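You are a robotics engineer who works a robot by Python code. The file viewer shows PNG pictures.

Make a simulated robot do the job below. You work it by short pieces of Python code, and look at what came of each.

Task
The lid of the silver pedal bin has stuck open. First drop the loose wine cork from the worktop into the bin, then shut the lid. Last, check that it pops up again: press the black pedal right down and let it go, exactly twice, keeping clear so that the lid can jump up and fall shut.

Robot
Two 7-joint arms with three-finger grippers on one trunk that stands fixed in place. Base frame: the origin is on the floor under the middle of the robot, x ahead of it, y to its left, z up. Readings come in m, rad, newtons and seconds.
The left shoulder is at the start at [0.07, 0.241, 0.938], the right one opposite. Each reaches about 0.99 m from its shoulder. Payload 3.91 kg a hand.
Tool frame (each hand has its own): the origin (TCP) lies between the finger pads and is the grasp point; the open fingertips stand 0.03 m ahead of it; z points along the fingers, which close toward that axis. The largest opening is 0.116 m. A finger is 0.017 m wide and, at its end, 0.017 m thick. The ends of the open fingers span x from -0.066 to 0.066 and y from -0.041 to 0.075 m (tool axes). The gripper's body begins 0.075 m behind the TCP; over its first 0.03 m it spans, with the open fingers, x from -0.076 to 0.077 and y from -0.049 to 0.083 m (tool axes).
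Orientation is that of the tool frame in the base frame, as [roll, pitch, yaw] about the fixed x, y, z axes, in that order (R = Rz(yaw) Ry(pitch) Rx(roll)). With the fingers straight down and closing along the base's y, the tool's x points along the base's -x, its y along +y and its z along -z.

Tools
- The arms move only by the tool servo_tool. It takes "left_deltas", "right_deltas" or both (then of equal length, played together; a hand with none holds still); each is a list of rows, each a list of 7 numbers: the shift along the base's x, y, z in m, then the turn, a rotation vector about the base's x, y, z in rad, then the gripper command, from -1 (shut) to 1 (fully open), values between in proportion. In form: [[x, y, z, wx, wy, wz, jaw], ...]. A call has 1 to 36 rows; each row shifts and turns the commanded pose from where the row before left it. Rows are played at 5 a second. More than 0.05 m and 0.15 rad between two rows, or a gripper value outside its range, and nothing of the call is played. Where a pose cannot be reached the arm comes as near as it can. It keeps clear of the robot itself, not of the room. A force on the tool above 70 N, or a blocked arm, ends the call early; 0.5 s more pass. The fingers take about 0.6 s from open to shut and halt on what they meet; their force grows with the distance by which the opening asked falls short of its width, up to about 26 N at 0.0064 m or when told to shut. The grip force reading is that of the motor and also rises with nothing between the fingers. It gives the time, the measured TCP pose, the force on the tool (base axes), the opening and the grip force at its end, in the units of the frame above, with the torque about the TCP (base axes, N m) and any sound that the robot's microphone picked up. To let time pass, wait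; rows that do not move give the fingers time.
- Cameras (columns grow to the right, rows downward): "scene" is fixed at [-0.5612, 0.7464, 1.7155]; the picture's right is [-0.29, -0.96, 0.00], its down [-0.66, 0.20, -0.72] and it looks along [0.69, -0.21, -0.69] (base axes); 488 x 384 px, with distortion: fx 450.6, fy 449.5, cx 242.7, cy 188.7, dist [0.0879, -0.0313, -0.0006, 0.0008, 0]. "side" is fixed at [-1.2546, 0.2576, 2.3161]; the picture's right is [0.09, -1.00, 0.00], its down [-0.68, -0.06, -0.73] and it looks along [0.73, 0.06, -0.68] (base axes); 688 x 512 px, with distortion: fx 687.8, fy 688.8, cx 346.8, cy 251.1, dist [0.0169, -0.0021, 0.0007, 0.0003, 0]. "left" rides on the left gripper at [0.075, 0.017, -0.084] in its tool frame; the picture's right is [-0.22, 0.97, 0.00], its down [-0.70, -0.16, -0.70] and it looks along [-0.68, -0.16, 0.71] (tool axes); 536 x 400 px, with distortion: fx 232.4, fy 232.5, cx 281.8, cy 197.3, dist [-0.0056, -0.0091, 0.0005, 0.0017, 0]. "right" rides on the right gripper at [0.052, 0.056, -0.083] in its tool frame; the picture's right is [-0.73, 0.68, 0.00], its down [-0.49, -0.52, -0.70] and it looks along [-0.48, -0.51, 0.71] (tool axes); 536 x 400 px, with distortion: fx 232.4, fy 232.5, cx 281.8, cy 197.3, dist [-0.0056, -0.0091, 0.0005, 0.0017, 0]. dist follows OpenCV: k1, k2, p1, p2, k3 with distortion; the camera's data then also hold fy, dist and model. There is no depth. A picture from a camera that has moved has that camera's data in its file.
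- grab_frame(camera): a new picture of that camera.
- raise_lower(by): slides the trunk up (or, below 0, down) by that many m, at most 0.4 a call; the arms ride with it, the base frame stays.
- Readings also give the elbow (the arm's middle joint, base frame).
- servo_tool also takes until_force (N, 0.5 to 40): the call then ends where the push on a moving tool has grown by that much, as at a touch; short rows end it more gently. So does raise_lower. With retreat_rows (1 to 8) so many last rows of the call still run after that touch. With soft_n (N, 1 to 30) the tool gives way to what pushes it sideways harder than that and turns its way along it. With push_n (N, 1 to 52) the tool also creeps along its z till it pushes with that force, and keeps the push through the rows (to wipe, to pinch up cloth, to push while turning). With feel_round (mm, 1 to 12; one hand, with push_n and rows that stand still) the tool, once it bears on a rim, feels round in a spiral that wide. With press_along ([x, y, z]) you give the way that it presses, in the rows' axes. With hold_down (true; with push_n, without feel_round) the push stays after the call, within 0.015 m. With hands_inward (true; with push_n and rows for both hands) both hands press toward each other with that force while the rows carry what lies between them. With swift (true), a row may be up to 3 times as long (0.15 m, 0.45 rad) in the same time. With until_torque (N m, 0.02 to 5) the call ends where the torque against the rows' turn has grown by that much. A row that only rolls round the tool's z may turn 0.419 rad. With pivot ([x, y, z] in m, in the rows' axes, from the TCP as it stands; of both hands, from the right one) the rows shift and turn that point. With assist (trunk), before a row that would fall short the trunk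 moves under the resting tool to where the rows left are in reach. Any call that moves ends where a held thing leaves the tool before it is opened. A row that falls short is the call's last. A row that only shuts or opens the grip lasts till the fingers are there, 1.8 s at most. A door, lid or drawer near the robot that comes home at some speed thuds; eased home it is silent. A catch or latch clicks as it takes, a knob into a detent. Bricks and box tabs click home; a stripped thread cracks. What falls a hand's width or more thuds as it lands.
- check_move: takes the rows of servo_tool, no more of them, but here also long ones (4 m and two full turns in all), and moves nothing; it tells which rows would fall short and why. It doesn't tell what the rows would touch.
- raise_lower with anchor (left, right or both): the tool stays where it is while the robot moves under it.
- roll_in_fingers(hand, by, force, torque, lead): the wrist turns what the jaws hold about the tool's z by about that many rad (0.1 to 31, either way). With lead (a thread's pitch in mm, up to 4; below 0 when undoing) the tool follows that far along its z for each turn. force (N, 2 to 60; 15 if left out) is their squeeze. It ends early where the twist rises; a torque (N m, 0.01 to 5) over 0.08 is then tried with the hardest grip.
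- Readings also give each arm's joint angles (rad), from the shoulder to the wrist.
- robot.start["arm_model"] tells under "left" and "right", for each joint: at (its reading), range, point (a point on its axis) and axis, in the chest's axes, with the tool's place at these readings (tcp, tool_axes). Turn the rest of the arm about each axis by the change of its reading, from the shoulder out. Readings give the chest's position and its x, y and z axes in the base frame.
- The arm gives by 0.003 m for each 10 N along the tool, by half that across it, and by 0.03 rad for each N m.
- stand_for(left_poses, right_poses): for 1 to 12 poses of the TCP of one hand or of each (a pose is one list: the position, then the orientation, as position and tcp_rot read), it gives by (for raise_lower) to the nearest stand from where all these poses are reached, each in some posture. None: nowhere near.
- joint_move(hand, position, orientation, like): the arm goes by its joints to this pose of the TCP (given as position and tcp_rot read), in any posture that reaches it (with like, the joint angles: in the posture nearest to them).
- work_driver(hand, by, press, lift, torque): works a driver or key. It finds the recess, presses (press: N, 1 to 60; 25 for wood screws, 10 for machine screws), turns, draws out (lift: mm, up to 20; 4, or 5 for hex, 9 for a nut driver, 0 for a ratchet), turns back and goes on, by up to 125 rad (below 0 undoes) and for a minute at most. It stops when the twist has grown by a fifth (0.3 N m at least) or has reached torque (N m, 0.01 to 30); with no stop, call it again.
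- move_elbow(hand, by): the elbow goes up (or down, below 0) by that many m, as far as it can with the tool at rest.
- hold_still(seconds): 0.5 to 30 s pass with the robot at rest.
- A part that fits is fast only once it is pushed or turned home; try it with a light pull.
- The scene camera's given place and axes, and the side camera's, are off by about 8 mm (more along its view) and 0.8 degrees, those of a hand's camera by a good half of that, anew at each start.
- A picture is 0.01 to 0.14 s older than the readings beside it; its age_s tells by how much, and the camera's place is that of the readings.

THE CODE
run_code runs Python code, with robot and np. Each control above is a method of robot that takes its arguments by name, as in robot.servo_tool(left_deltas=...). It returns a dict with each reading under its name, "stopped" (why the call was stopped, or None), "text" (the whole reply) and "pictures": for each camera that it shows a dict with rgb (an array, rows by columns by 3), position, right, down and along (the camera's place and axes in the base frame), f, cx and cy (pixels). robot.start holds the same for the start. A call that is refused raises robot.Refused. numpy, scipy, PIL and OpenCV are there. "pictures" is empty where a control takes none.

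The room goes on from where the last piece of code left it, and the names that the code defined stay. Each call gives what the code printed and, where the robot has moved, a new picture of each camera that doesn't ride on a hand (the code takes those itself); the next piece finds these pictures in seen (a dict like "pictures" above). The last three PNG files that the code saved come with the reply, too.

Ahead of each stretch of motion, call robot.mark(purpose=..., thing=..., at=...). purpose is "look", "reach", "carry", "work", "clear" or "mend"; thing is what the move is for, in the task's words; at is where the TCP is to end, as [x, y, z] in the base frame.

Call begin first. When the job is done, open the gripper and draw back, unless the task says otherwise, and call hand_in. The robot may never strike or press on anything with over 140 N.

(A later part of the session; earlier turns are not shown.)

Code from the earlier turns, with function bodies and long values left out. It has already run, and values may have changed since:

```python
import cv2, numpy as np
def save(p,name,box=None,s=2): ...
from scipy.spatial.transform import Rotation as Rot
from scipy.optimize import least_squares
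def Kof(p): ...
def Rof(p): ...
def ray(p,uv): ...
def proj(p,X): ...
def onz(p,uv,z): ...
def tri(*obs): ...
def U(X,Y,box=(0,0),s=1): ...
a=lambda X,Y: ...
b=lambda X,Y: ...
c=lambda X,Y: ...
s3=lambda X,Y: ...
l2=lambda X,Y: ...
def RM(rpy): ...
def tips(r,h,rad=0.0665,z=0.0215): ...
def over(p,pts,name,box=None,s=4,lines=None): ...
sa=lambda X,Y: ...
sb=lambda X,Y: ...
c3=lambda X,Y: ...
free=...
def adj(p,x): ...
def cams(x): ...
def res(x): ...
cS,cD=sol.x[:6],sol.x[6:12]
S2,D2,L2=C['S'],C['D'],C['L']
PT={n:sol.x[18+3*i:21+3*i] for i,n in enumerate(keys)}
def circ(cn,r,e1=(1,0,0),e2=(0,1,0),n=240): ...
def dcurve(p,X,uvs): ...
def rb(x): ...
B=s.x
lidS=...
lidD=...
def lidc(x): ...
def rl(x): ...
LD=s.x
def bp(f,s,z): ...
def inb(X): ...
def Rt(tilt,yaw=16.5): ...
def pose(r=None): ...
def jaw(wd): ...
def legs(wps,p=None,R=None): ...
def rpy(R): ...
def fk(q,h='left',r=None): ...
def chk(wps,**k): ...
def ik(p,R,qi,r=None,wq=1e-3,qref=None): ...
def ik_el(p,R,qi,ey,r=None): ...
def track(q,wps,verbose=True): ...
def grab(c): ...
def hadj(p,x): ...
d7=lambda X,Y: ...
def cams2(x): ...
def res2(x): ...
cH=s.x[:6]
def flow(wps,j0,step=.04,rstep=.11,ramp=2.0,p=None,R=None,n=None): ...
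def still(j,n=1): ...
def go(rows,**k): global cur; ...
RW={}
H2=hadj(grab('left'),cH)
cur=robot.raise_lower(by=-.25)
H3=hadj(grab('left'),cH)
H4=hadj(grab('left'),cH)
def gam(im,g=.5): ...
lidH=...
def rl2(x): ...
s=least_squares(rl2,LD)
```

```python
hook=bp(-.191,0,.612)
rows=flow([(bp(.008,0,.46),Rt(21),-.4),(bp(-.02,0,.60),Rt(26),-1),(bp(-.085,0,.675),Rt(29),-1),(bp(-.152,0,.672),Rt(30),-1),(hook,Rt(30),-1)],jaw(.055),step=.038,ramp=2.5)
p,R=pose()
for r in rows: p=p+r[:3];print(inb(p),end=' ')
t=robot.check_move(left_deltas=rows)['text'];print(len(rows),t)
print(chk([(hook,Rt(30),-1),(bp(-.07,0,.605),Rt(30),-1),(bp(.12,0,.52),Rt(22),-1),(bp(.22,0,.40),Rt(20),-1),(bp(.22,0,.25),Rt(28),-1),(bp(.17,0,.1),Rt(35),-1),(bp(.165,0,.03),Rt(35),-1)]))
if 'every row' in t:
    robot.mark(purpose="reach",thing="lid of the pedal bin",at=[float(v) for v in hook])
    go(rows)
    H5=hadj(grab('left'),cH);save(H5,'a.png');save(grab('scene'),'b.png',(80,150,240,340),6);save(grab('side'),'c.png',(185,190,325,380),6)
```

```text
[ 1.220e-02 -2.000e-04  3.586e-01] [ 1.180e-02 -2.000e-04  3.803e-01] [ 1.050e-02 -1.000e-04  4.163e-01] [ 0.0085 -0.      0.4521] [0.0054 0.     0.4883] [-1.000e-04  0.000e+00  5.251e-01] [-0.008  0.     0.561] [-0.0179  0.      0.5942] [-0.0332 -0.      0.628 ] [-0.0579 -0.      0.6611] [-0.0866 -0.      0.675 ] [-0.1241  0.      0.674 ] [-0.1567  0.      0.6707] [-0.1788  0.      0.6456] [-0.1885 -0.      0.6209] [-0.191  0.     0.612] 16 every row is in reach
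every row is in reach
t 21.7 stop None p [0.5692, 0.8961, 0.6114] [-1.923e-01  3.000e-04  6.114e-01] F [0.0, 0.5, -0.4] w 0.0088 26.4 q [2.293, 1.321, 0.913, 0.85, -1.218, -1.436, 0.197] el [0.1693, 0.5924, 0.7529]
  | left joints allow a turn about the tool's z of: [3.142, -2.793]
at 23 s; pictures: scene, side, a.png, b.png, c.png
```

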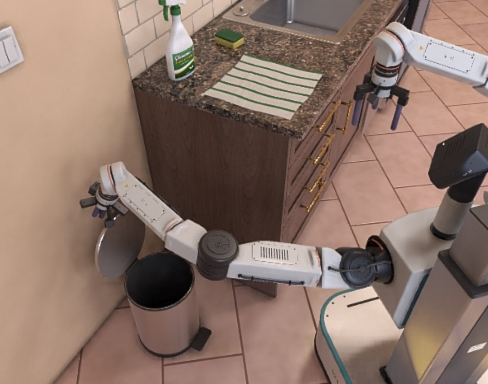

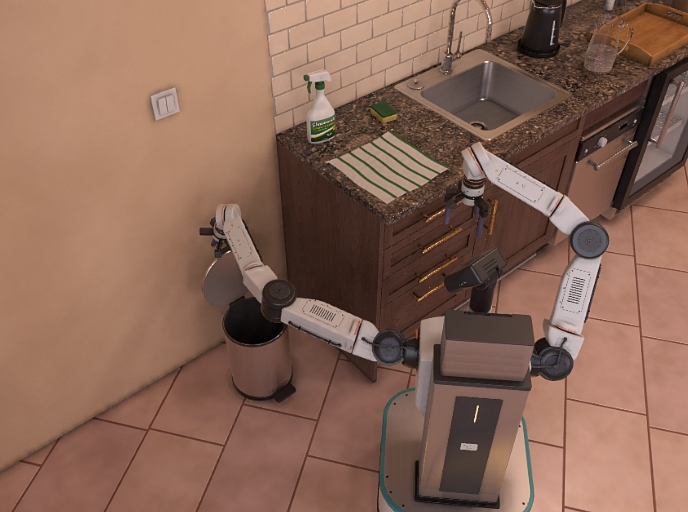

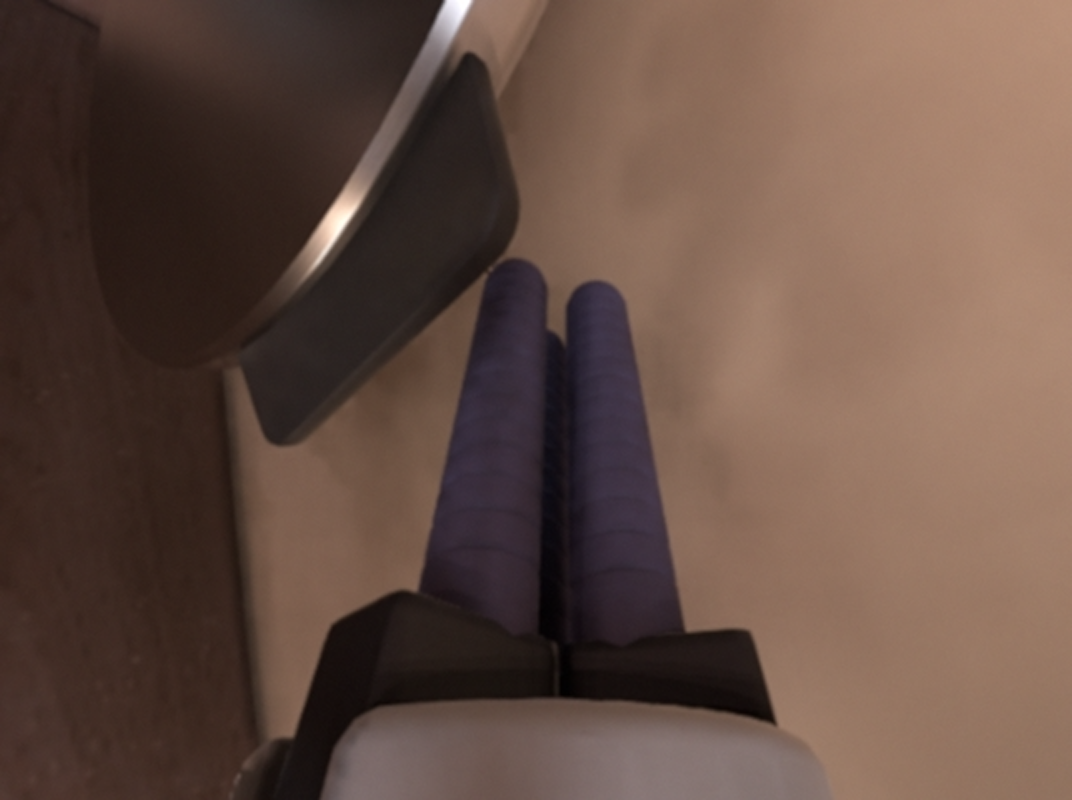

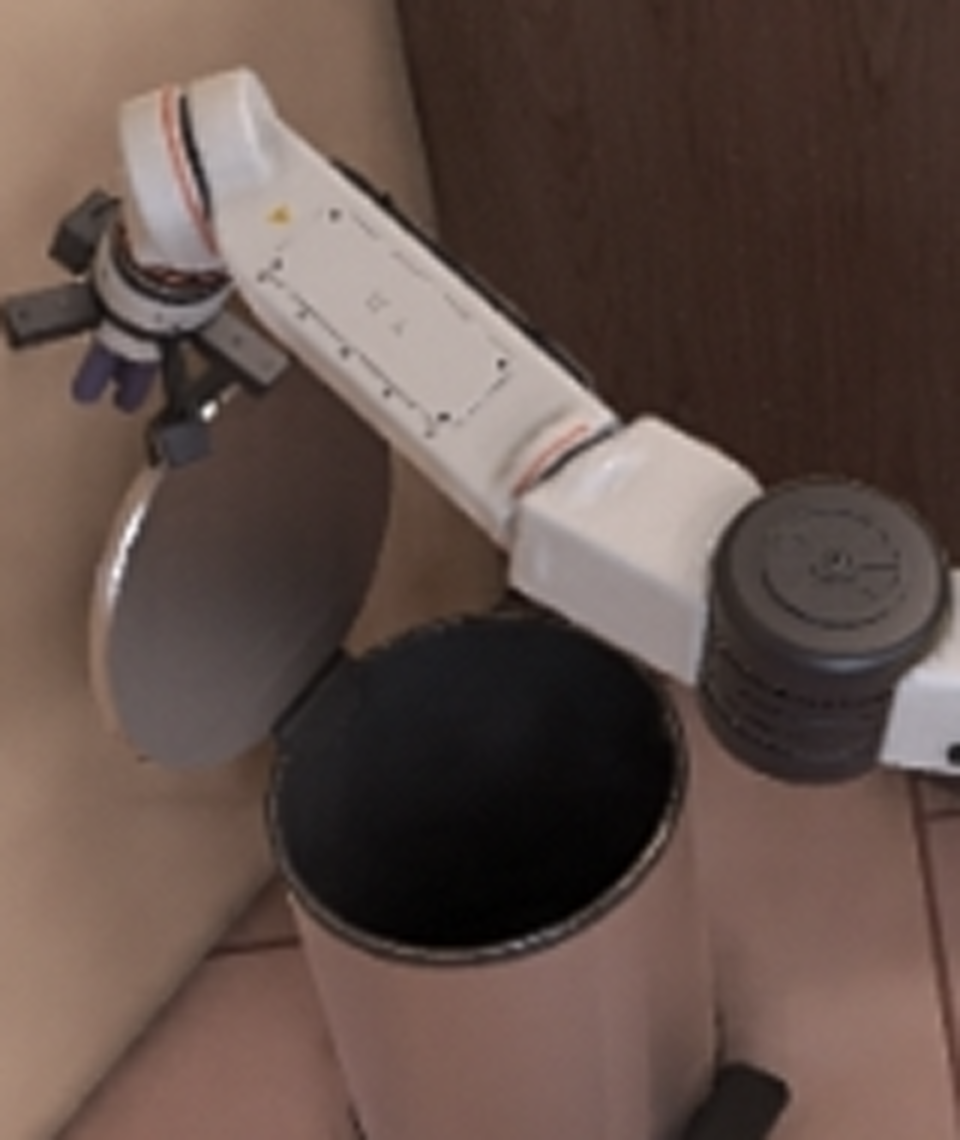

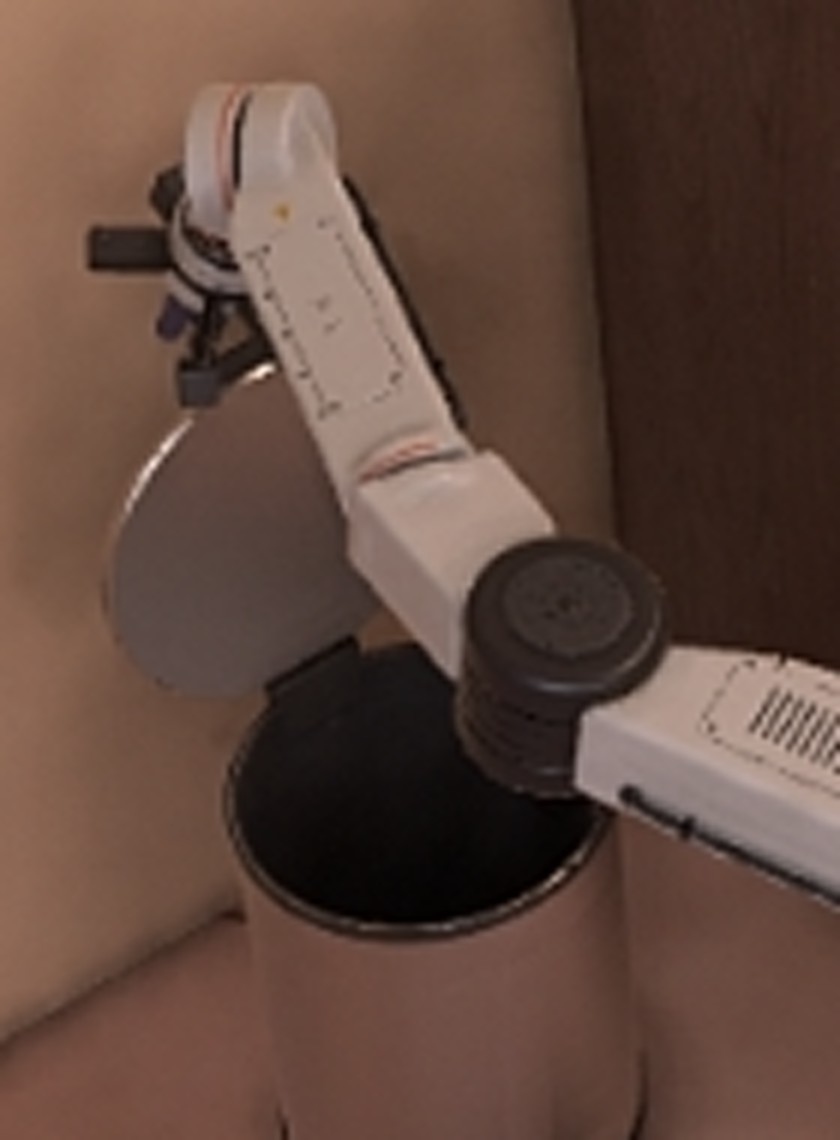

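```python
end=bp(-.085,0,.607)
robot.mark(purpose="work",thing="lid of the pedal bin",at=[float(v) for v in end])
go(flow([(end,Rt(30),-1)],-1,step=.012,ramp=1),until_force=6)
H6=hadj(grab('left'),cH);save(H6,'a.png')
```

```text
t 27.9 stop None p [0.4958, 0.8203, 0.6078] [-0.0868 -0.0008  0.6078] F [0.2, -0.9, 0.7] w 0.0088 26.0 q [2.527, 1.698, 1.025, 1.44, -1.445, -1.806, 0.553] el [0.0725, 0.6088, 0.6602]
  | left joints allow a turn about the tool's z of: [3.491, -2.443]
at 28 s; pictures: scene, side, a.png
```

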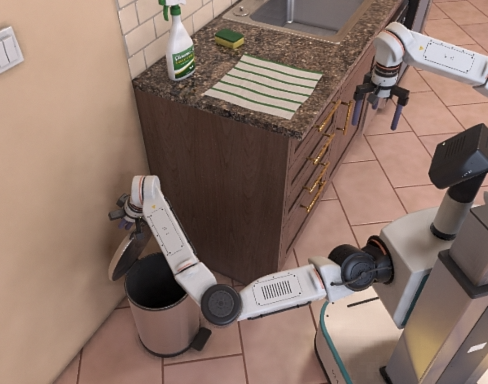

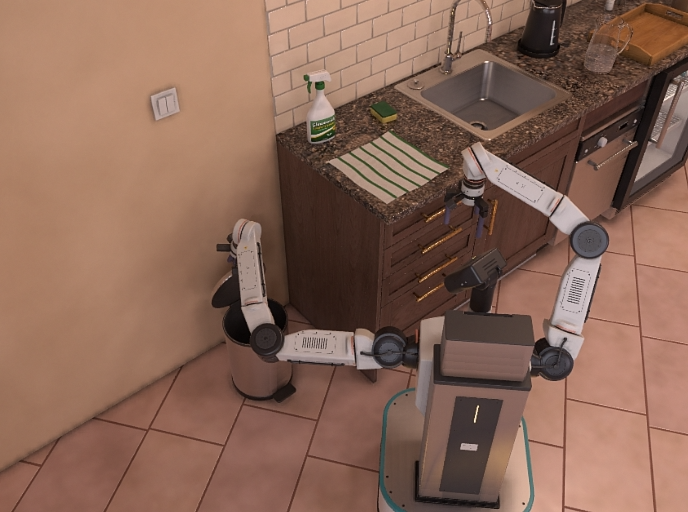

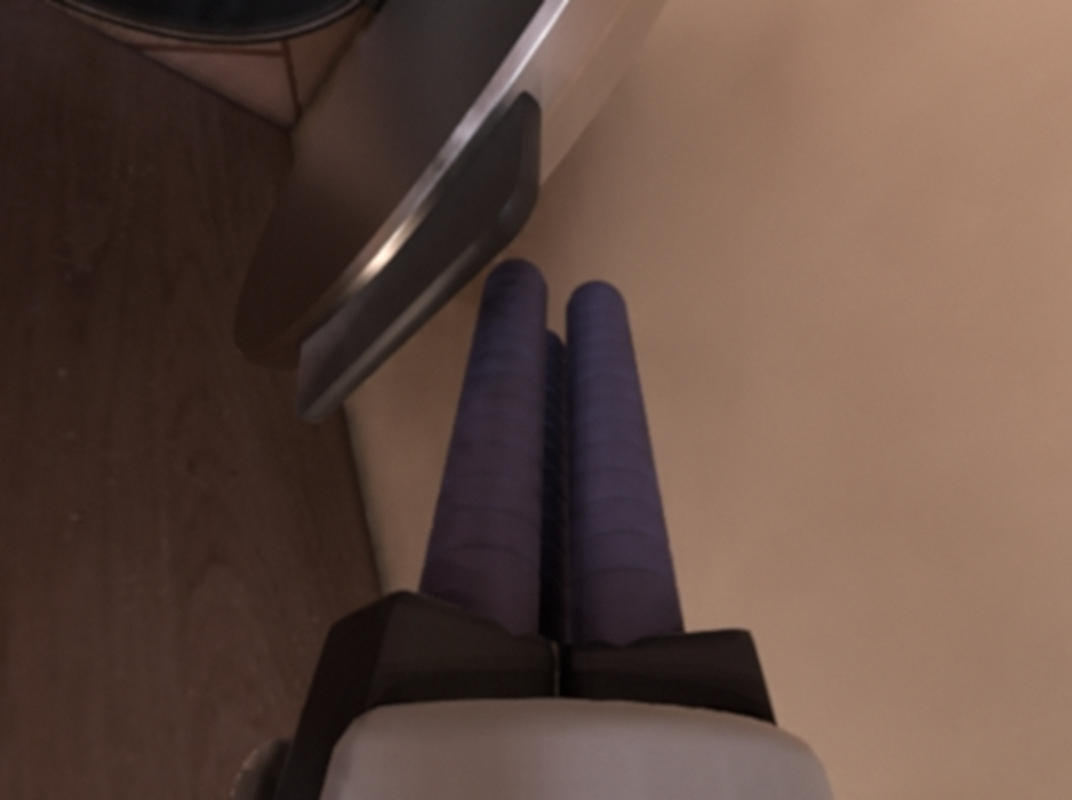

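```python
r=robot.grab_frame(camera='left');print(r['text']);save(r['pictures']['left'],'a.png')
r=robot.grab_frame(camera='scene');print(r['text']);save(r['pictures']['scene'],'b.png',(80,170,240,380),5)
```

```text
taken
taken
at 31 s; pictures: a.png, b.png
```

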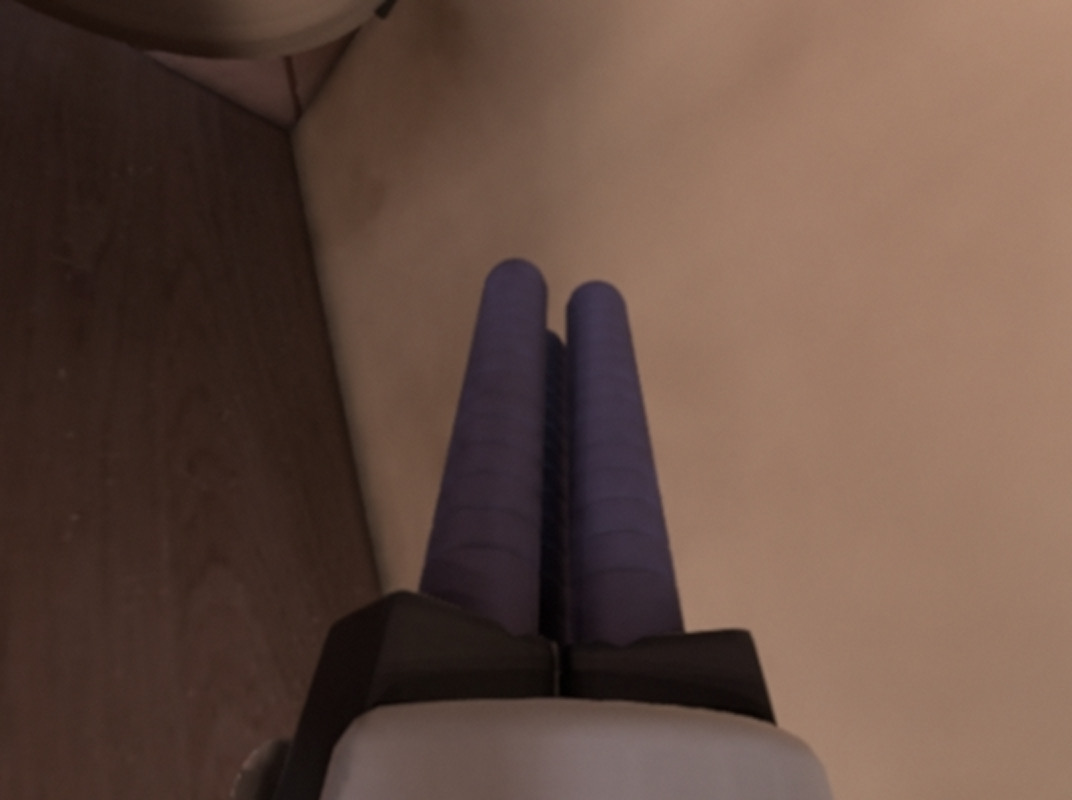

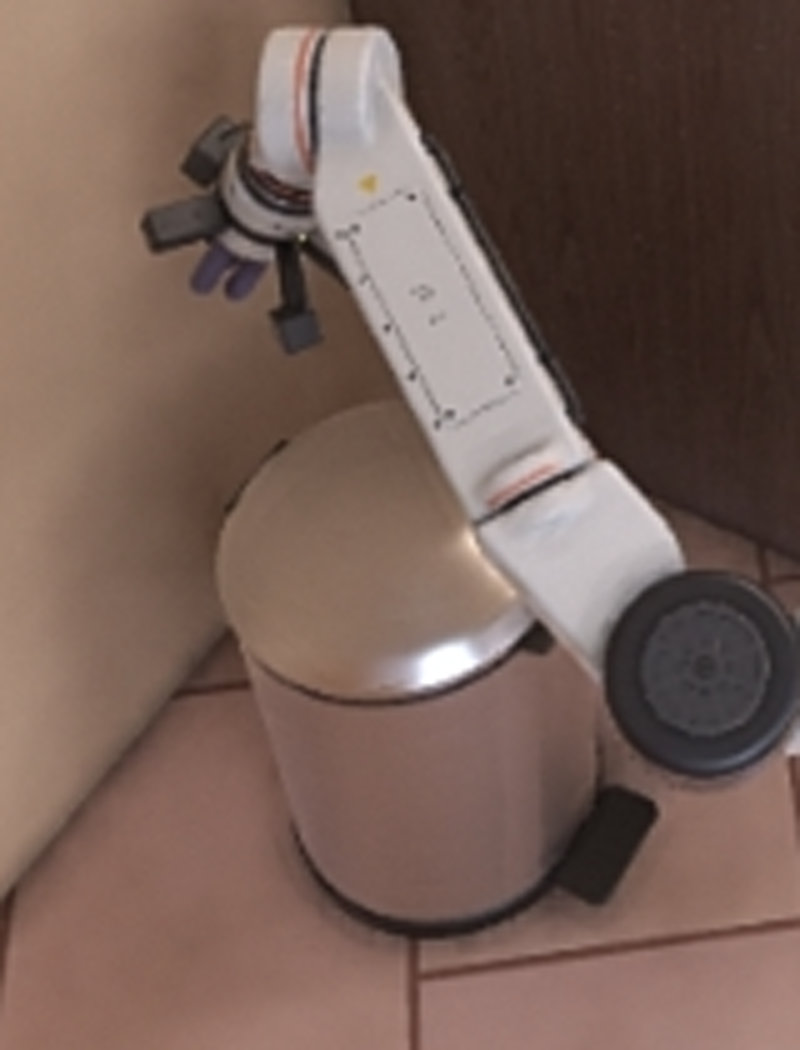

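```python
hovp=bp(.170,-.002,.10)
rows=flow([(bp(.06,0,.565),Rt(24),-1),(bp(.185,0,.46),Rt(20),-1),(bp(.22,0,.33),Rt(22),-1),(bp(.20,0,.19),Rt(30),-1),(hovp,Rt(35),-1)],-1,step=.042,ramp=2.5)
t=robot.check_move(left_deltas=rows+legs([(bp(.163,0,.035),Rt(35),-1)],hovp,Rt(35)))['text'];print(len(rows),t)
q=np.array(cur['left_joint angles']);p,R=pose()
for r in rows:
    p=p+r[:3];R=Rot.from_rotvec(r[3:6]).as_matrix()@R;q,e=ik(p,R,q);pt=fk(q)[2];print(inb(p).round(3),q.round(2),round(e,4),'el',pt[3].round(2),inb(pt[3]).round(2))
```

```text
19 every row is in reach
[-0.078 -0.001  0.607] [ 2.52  1.71  1.03  1.46 -1.44 -1.83  0.57] 0.0 el [0.07 0.61 0.66] [ 0.36 -0.17  0.66]
[-0.052 -0.001  0.603] [ 2.52  1.77  1.07  1.55 -1.41 -1.92  0.64] 0.0 el [0.06 0.61 0.64] [ 0.37 -0.18  0.64]
[-0.011 -0.     0.592] [ 2.5   1.86  1.13  1.69 -1.36 -2.05  0.74] 0.0 el [0.03 0.61 0.62] [ 0.39 -0.19  0.62]
[ 0.027 -0.     0.579] [ 2.46  1.94  1.18  1.82 -1.31 -2.14  0.83] 0.0 el [0.01 0.6  0.6 ] [ 0.41 -0.2   0.6 ]
[0.064 0.    0.563] [ 2.42  2.01  1.21  1.93 -1.26 -2.2   0.9 ] 0.0 el [-0.01  0.59  0.58] [ 0.43 -0.21  0.58]
[0.101 0.    0.543] [ 2.38  2.1   1.24  2.05 -1.23 -2.23  0.95] 0.0 el [-0.03  0.58  0.57] [ 0.45 -0.22  0.57]
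[0.137 0.    0.517] [ 2.34  2.19  1.23  2.15 -1.24 -2.24  0.98] 0.0 el [-0.06  0.56  0.55] [ 0.48 -0.23  0.55]
[0.167 0.    0.487] [ 2.33  2.29  1.2   2.24 -1.28 -2.23  0.98] 0.0 el [-0.08  0.54  0.53] [ 0.51 -0.23  0.53]
[ 0.188 -0.     0.455] [ 2.34  2.38  1.14  2.29 -1.37 -2.19  0.94] 0.0 el [-0.1   0.52  0.51] [ 0.54 -0.23  0.51]
[ 0.203 -0.     0.417] [ 2.36  2.48  1.06  2.33 -1.51 -2.12  0.86] 0.0 el [-0.11  0.49  0.48] [ 0.57 -0.22  0.48]
[0.215 0.    0.376] [ 2.31  2.56  0.98  2.34 -1.69 -1.96  0.77] 0.0 el [-0.14  0.47  0.48] [ 0.6  -0.22  0.48]
[0.22  0.    0.334] [ 2.21  2.55  0.9   2.32 -1.85 -1.73  0.71] 0.0 el [-0.16  0.47  0.5 ] [ 0.62 -0.23  0.5 ]
[0.218 0.    0.293] [ 2.18  2.56  0.8   2.27 -2.01 -1.56  0.67] 0.0 el [-0.16  0.47  0.5 ] [ 0.62 -0.23  0.5 ]
[0.212 0.    0.252] [ 2.18  2.56  0.7   2.2  -2.18 -1.39  0.65] 0.0 el [-0.16  0.46  0.5 ] [ 0.62 -0.23  0.5 ]
[0.204 0.    0.21 ] [ 2.21  2.56  0.6   2.12 -2.34 -1.23  0.64] 0.0 el [-0.16  0.46  0.49] [ 0.62 -0.23  0.49]
[ 0.195 -0.     0.17 ] [ 2.25  2.56  0.5   2.02 -2.49 -1.1   0.64] 0.0 el [-0.15  0.46  0.48] [ 0.62 -0.22  0.48]
[ 0.182 -0.001  0.131] [ 2.32  2.56  0.42  1.89 -2.61 -0.98  0.64] 0.0 el [-0.13  0.46  0.46] [ 0.61 -0.21  0.46]
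[ 0.173 -0.002  0.108] [ 2.37  2.55  0.37  1.81 -2.68 -0.91  0.64] 0.0 el [-0.12  0.46  0.45] [ 0.6  -0.2   0.45]
[ 0.17  -0.002  0.1  ] [ 2.39  2.55  0.36  1.79 -2.7  -0.88  0.64] 0.0 el [-0.12  0.46  0.45] [ 0.6  -0.19  0.45]
at 33 s; pictures: scene, side
```

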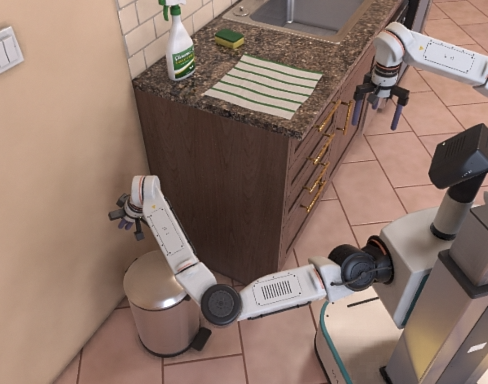

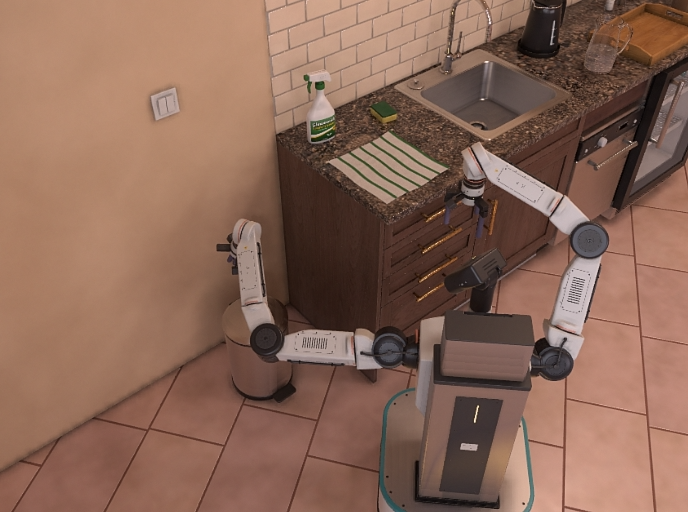

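```python
robot.mark(purpose="reach",thing="black pedal",at=[float(v) for v in hovp])
go(rows)
H7=hadj(grab('left'),cH);S7=adj(grab('scene'),cS);D7=adj(grab('side'),cD)
ped=np.array([bp(.130,-.045,.04),bp(.176,-.045,.04),bp(.176,.045,.04),bp(.130,.045,.04)])
Hg=dict(H7);Hg['rgb']=gam(H7['rgb'],.6)
over(Hg,ped,'a.png',None,2)
save(S7,'b.png',(100,230,300,384),5);save(D7,'c.png',(200,280,400,440),5)
```

```text
t 37.5 stop None p [0.3181, 0.6344, 0.0999] [ 0.1704 -0.0017  0.0999] F [0.2, 0.6, 0.9] w 0.0088 26.1 q [2.304, 2.381, 0.265, 1.789, -2.77, -0.826, 0.888] el [-0.1052, 0.5024, 0.491]
  | left joints allow a turn about the tool's z of: [4.363, -2.269]
at 38 s; pictures: scene, side, a.png, b.png, c.png
```

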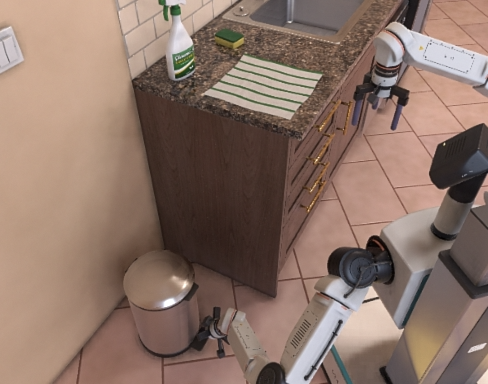

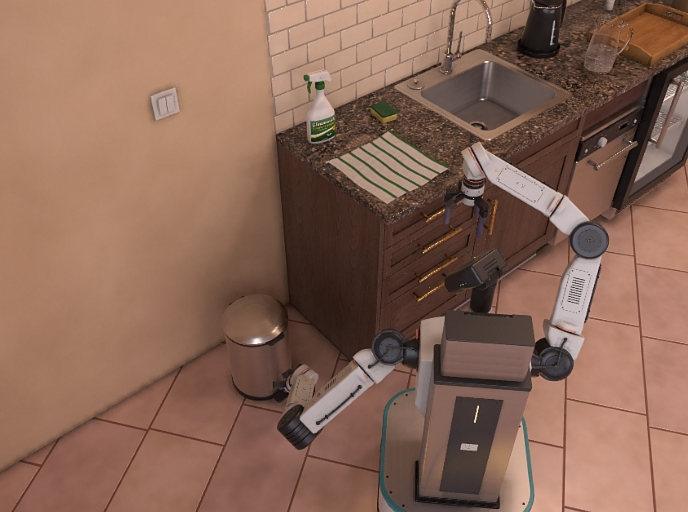

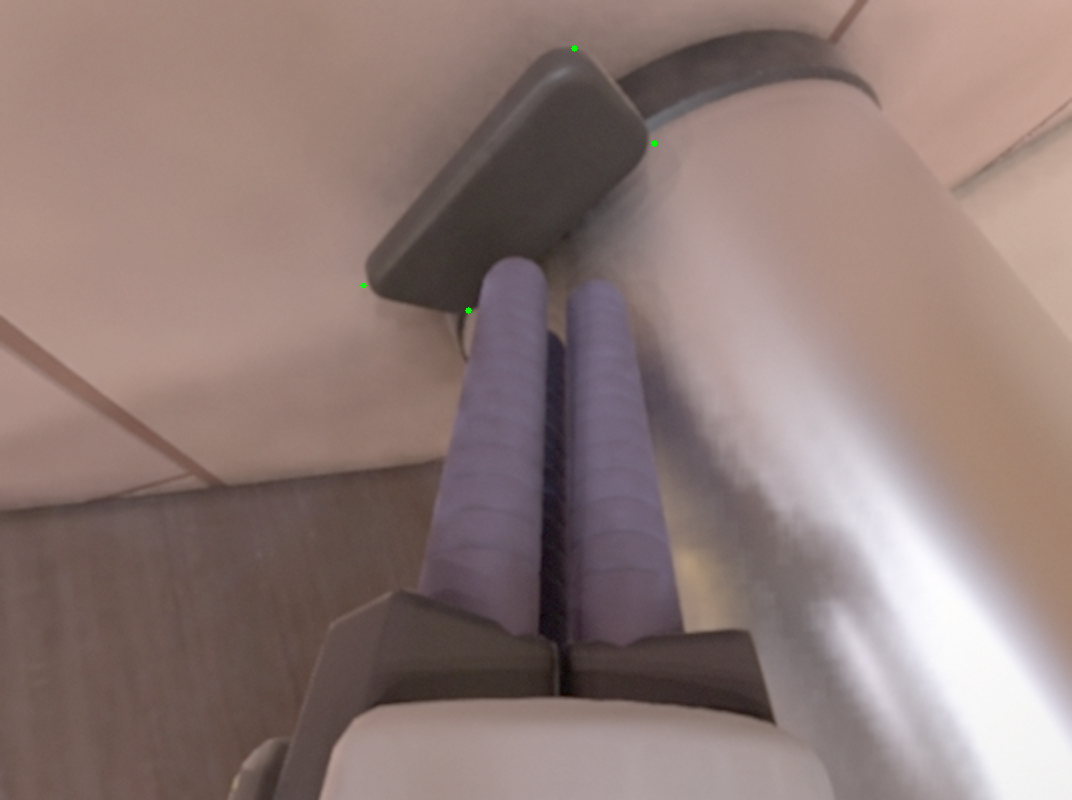

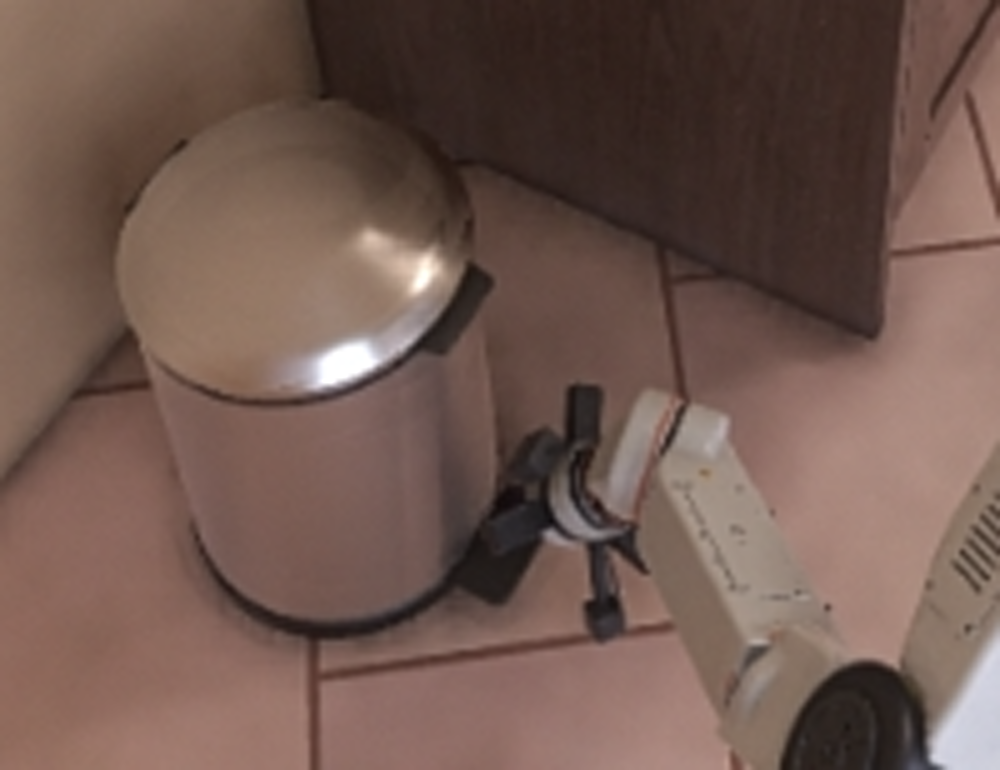

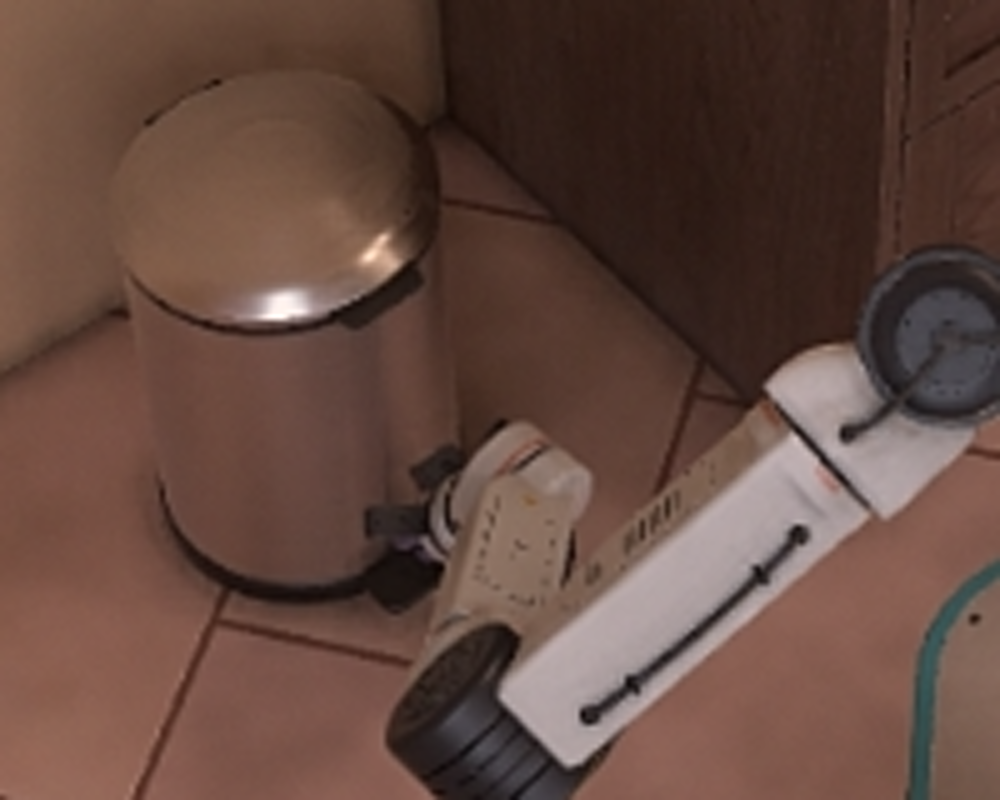

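```python
save(gam(H7['rgb'],.5),'a.png',(170,10,350,180),6)
for z in(.036,.040,.044,.048):
    print(z,[inb(onz(H7,l2(*q),z)) for q in[(562,68),(470,172),(378,283),(645,135),(590,208)]])
print('foot',[np.linalg.norm(inb(onz(H7,l2(*q),0))[:2]).round(4) for q in[(640,68),(700,42),(770,30),(830,42)]])
print('S',[inb(onz(S2,free[k][1]['S'],z)) for k in('p1','p2') for z in(.032,.044)])
print('J',inb(PT['J3']),inb(onz(H7,l2(192,473),0)))
p,R=pose()
t=np.radians([90,210,330]);tp=np.array([p+R@np.array([.0129*np.cos(x),.0129*np.sin(x),.0215]) for x in t]);print([inb(x) for x in tp],proj(H7,tp)*2+.5)
print(chk([(bp(.162,-.002,.08),Rt(35),-1),(bp(.162,-.002,.06),Rt(35),-1),(bp(.162,-.002,.038),Rt(35),-1)]))
```

```text
0.036 [array([ 0.171 , -0.0397,  0.036 ]), array([ 0.1706, -0.0045,  0.036 ]), array([0.1685, 0.0464, 0.036 ]), array([ 0.1306, -0.044 ,  0.036 ]), array([ 0.1212, -0.0153,  0.036 ])]
0.04 [array([ 0.1746, -0.0404,  0.04  ]), array([ 0.1743, -0.0065,  0.04  ]), array([0.1722, 0.0424, 0.04  ]), array([ 0.1358, -0.0444,  0.04  ]), array([ 0.1268, -0.0169,  0.04  ])]
0.044 [array([ 0.1782, -0.041 ,  0.044 ]), array([ 0.1779, -0.0086,  0.044 ]), array([0.1759, 0.0383, 0.044 ]), array([ 0.1411, -0.0449,  0.044 ]), array([ 0.1324, -0.0185,  0.044 ])]
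0.048 [array([ 0.1819, -0.0416,  0.048 ]), array([ 0.1815, -0.0106,  0.048 ]), array([0.1796, 0.0342, 0.048 ]), array([ 0.1463, -0.0454,  0.048 ]), array([ 0.138 , -0.0201,  0.048 ])]
foot [np.float64(0.1249), np.float64(0.1249), np.float64(0.1242), np.float64(0.1243)]
S [array([ 0.1723, -0.0452,  0.032 ]), array([ 0.176 , -0.0499,  0.044 ]), array([0.1745, 0.0442, 0.032 ]), array([0.1781, 0.0388, 0.044 ])]
J [1.447e-01 2.912e-01 2.000e-04] [0.1452 0.2958 0.    ]
[array([ 0.1527, -0.0128,  0.086 ]), array([0.1527, 0.0095, 0.0861]), array([ 0.1685, -0.0017,  0.0749])] [[599.03510402 314.11082037]
 [540.4123143  357.22242631]
 [518.60286641 293.10496686]]
every row is in reach
at 40 s; pictures: scene, side, a.png
```

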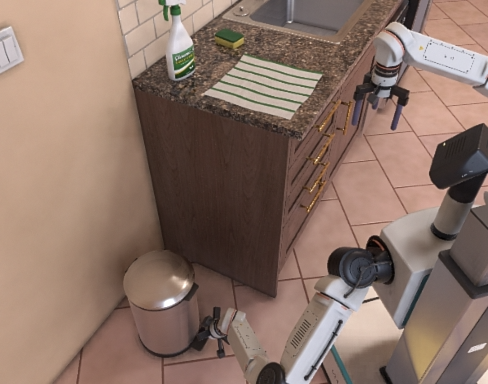

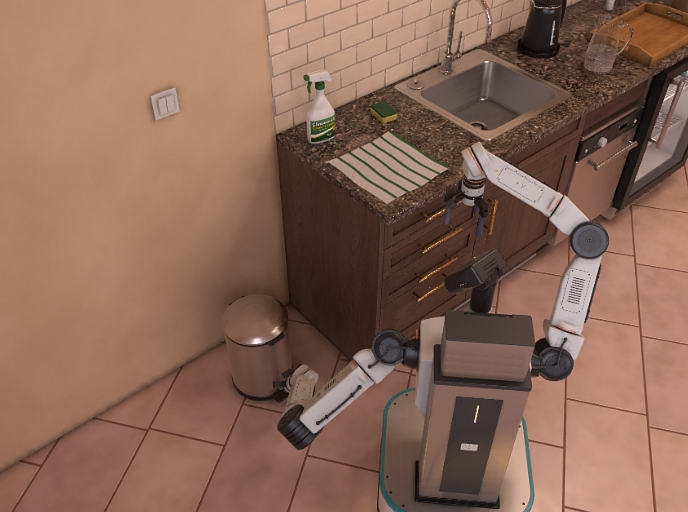

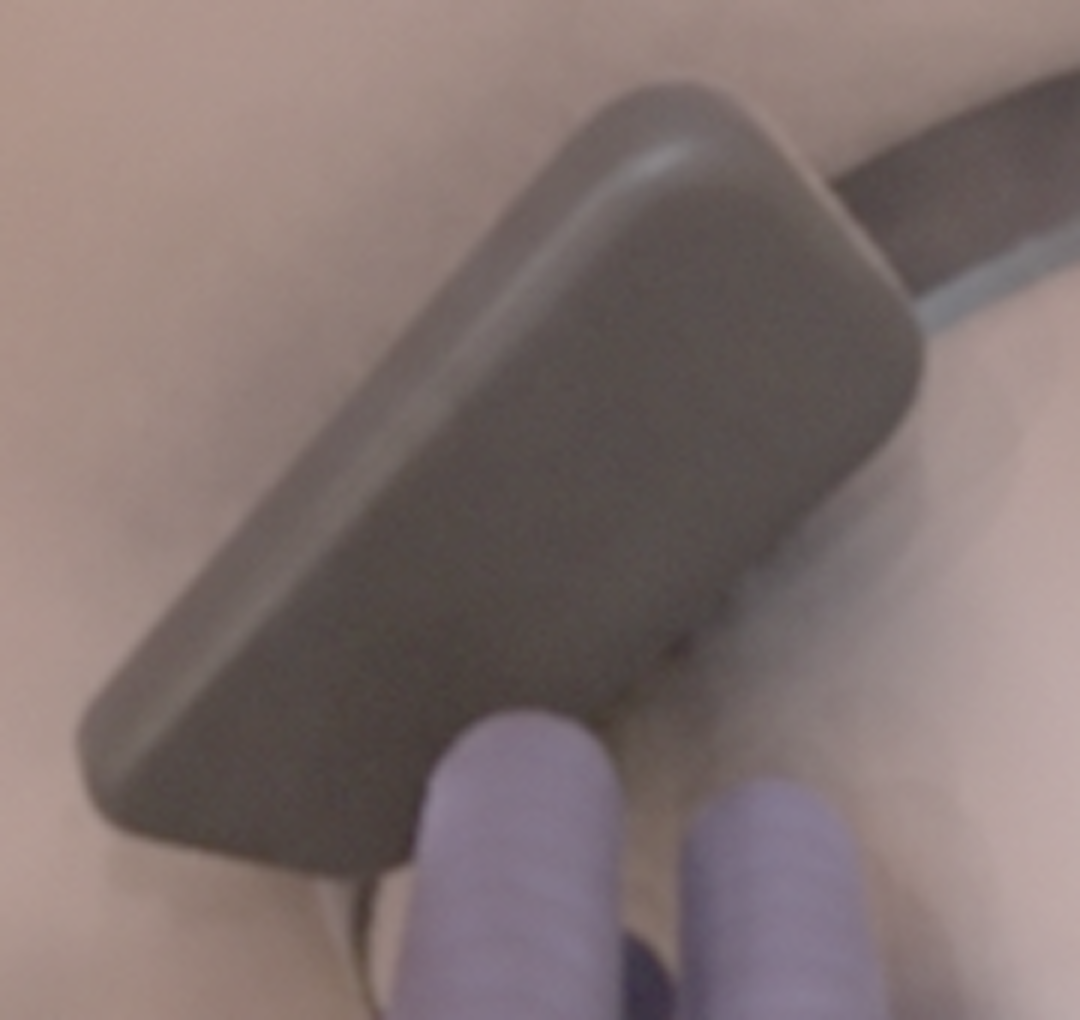

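```python
PF=.161
robot.mark(purpose="work",thing="black pedal, first press",at=[float(v) for v in bp(PF,-.002,.048)])
rows=legs([(bp(f,-.002,z),Rt(35),-1) for f,z in[(.166,.094),(.162,.084),(PF,.077),(PF,.072),(PF,.068),(PF,.064),(PF,.060),(PF,.056)]])
go(rows+still(-1,2))
def look():
    global Hn,Sn,Dn
    Hn=hadj(grab('left'),cH);Sn=adj(grab('scene'),cS);Dn=adj(grab('side'),cD)
    save(gam(Hn['rgb'],.6),'a.png')
    im=np.hstack([Sn['rgb'][190:384,80:260],Dn['rgb'][226:420,180:360]]);save(im,'b.png',s=4)
look()
```

```text
t 42.3 stop None p [0.3249, 0.6413, 0.0601] [ 0.1607 -0.0015  0.0601] F [-3.2, -1.5, 11.0] w 0.0088 25.8 q [2.423, 2.398, 0.169, 1.649, -2.82, -0.775, 0.874] el [-0.084, 0.4951, 0.4667]
  | left joints allow a turn about the tool's z of: [4.014, -2.269]
  | heard: click
at 43 s; pictures: scene, side, a.png, b.png
```

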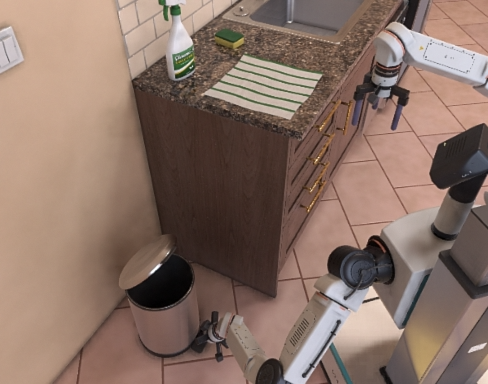

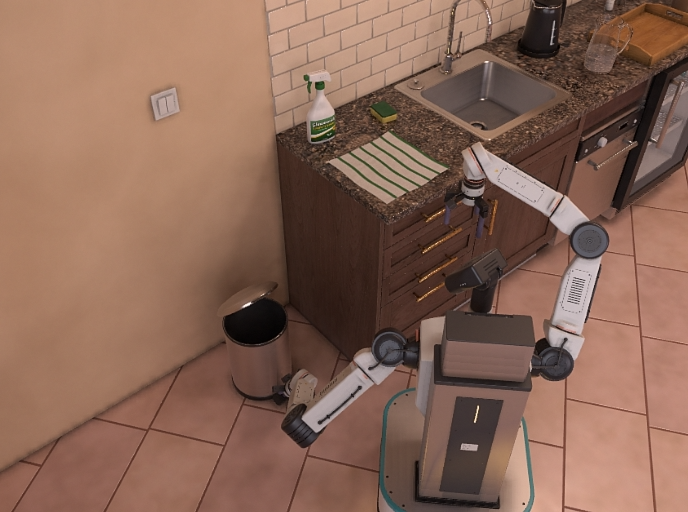

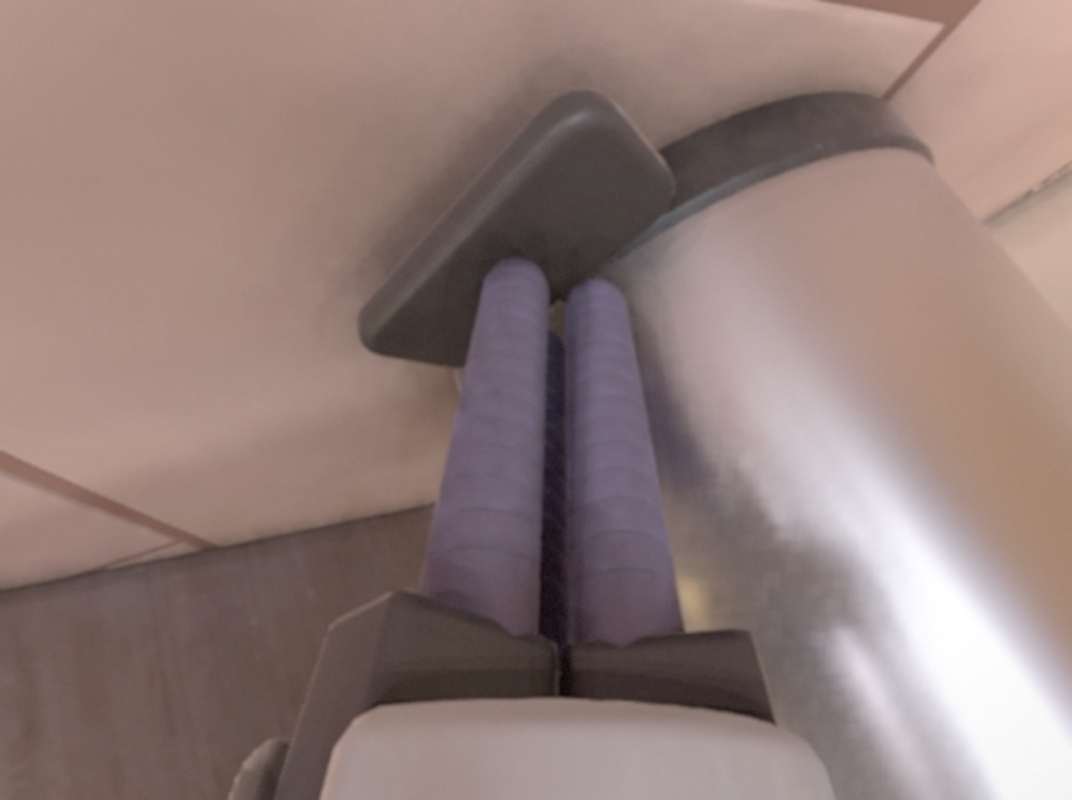

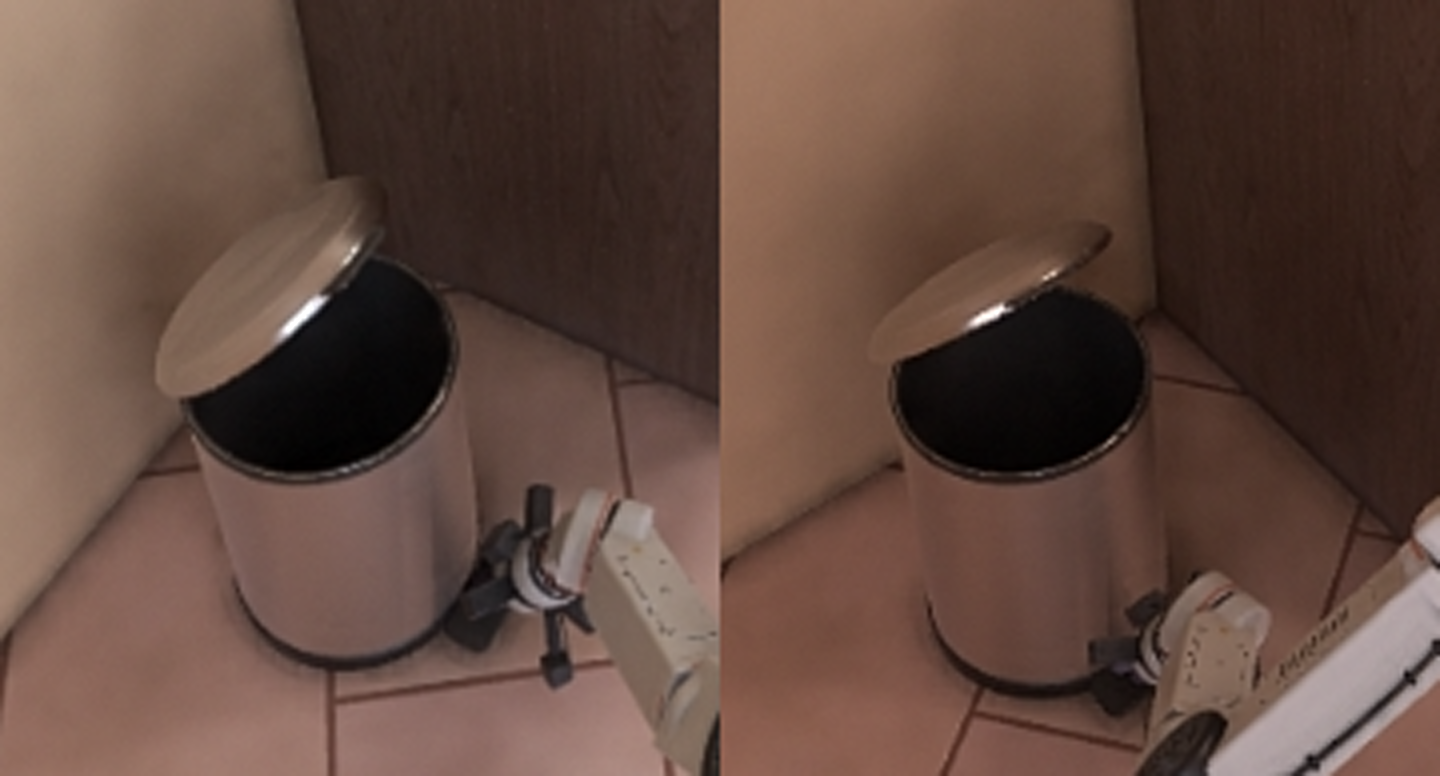

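```python
def dz(*a): return [[0,0,float(z),0,0,0,-1] for z in a]
go(dz(-.003,-.003,-.003,-.002)+still(-1,2));look()
```

```text
t 46.0 stop None p [0.3239, 0.6402, 0.0486] [ 0.1622 -0.0015  0.0486] F [-2.3, 1.5, 10.5] w 0.0088 26.0 q [2.44, 2.367, 0.117, 1.618, -2.859, -0.752, 0.939] el [-0.073, 0.5016, 0.4683]
  | left joints allow a turn about the tool's z of: [4.014, -2.269]
at 46 s; pictures: scene, side, a.png, b.png
```

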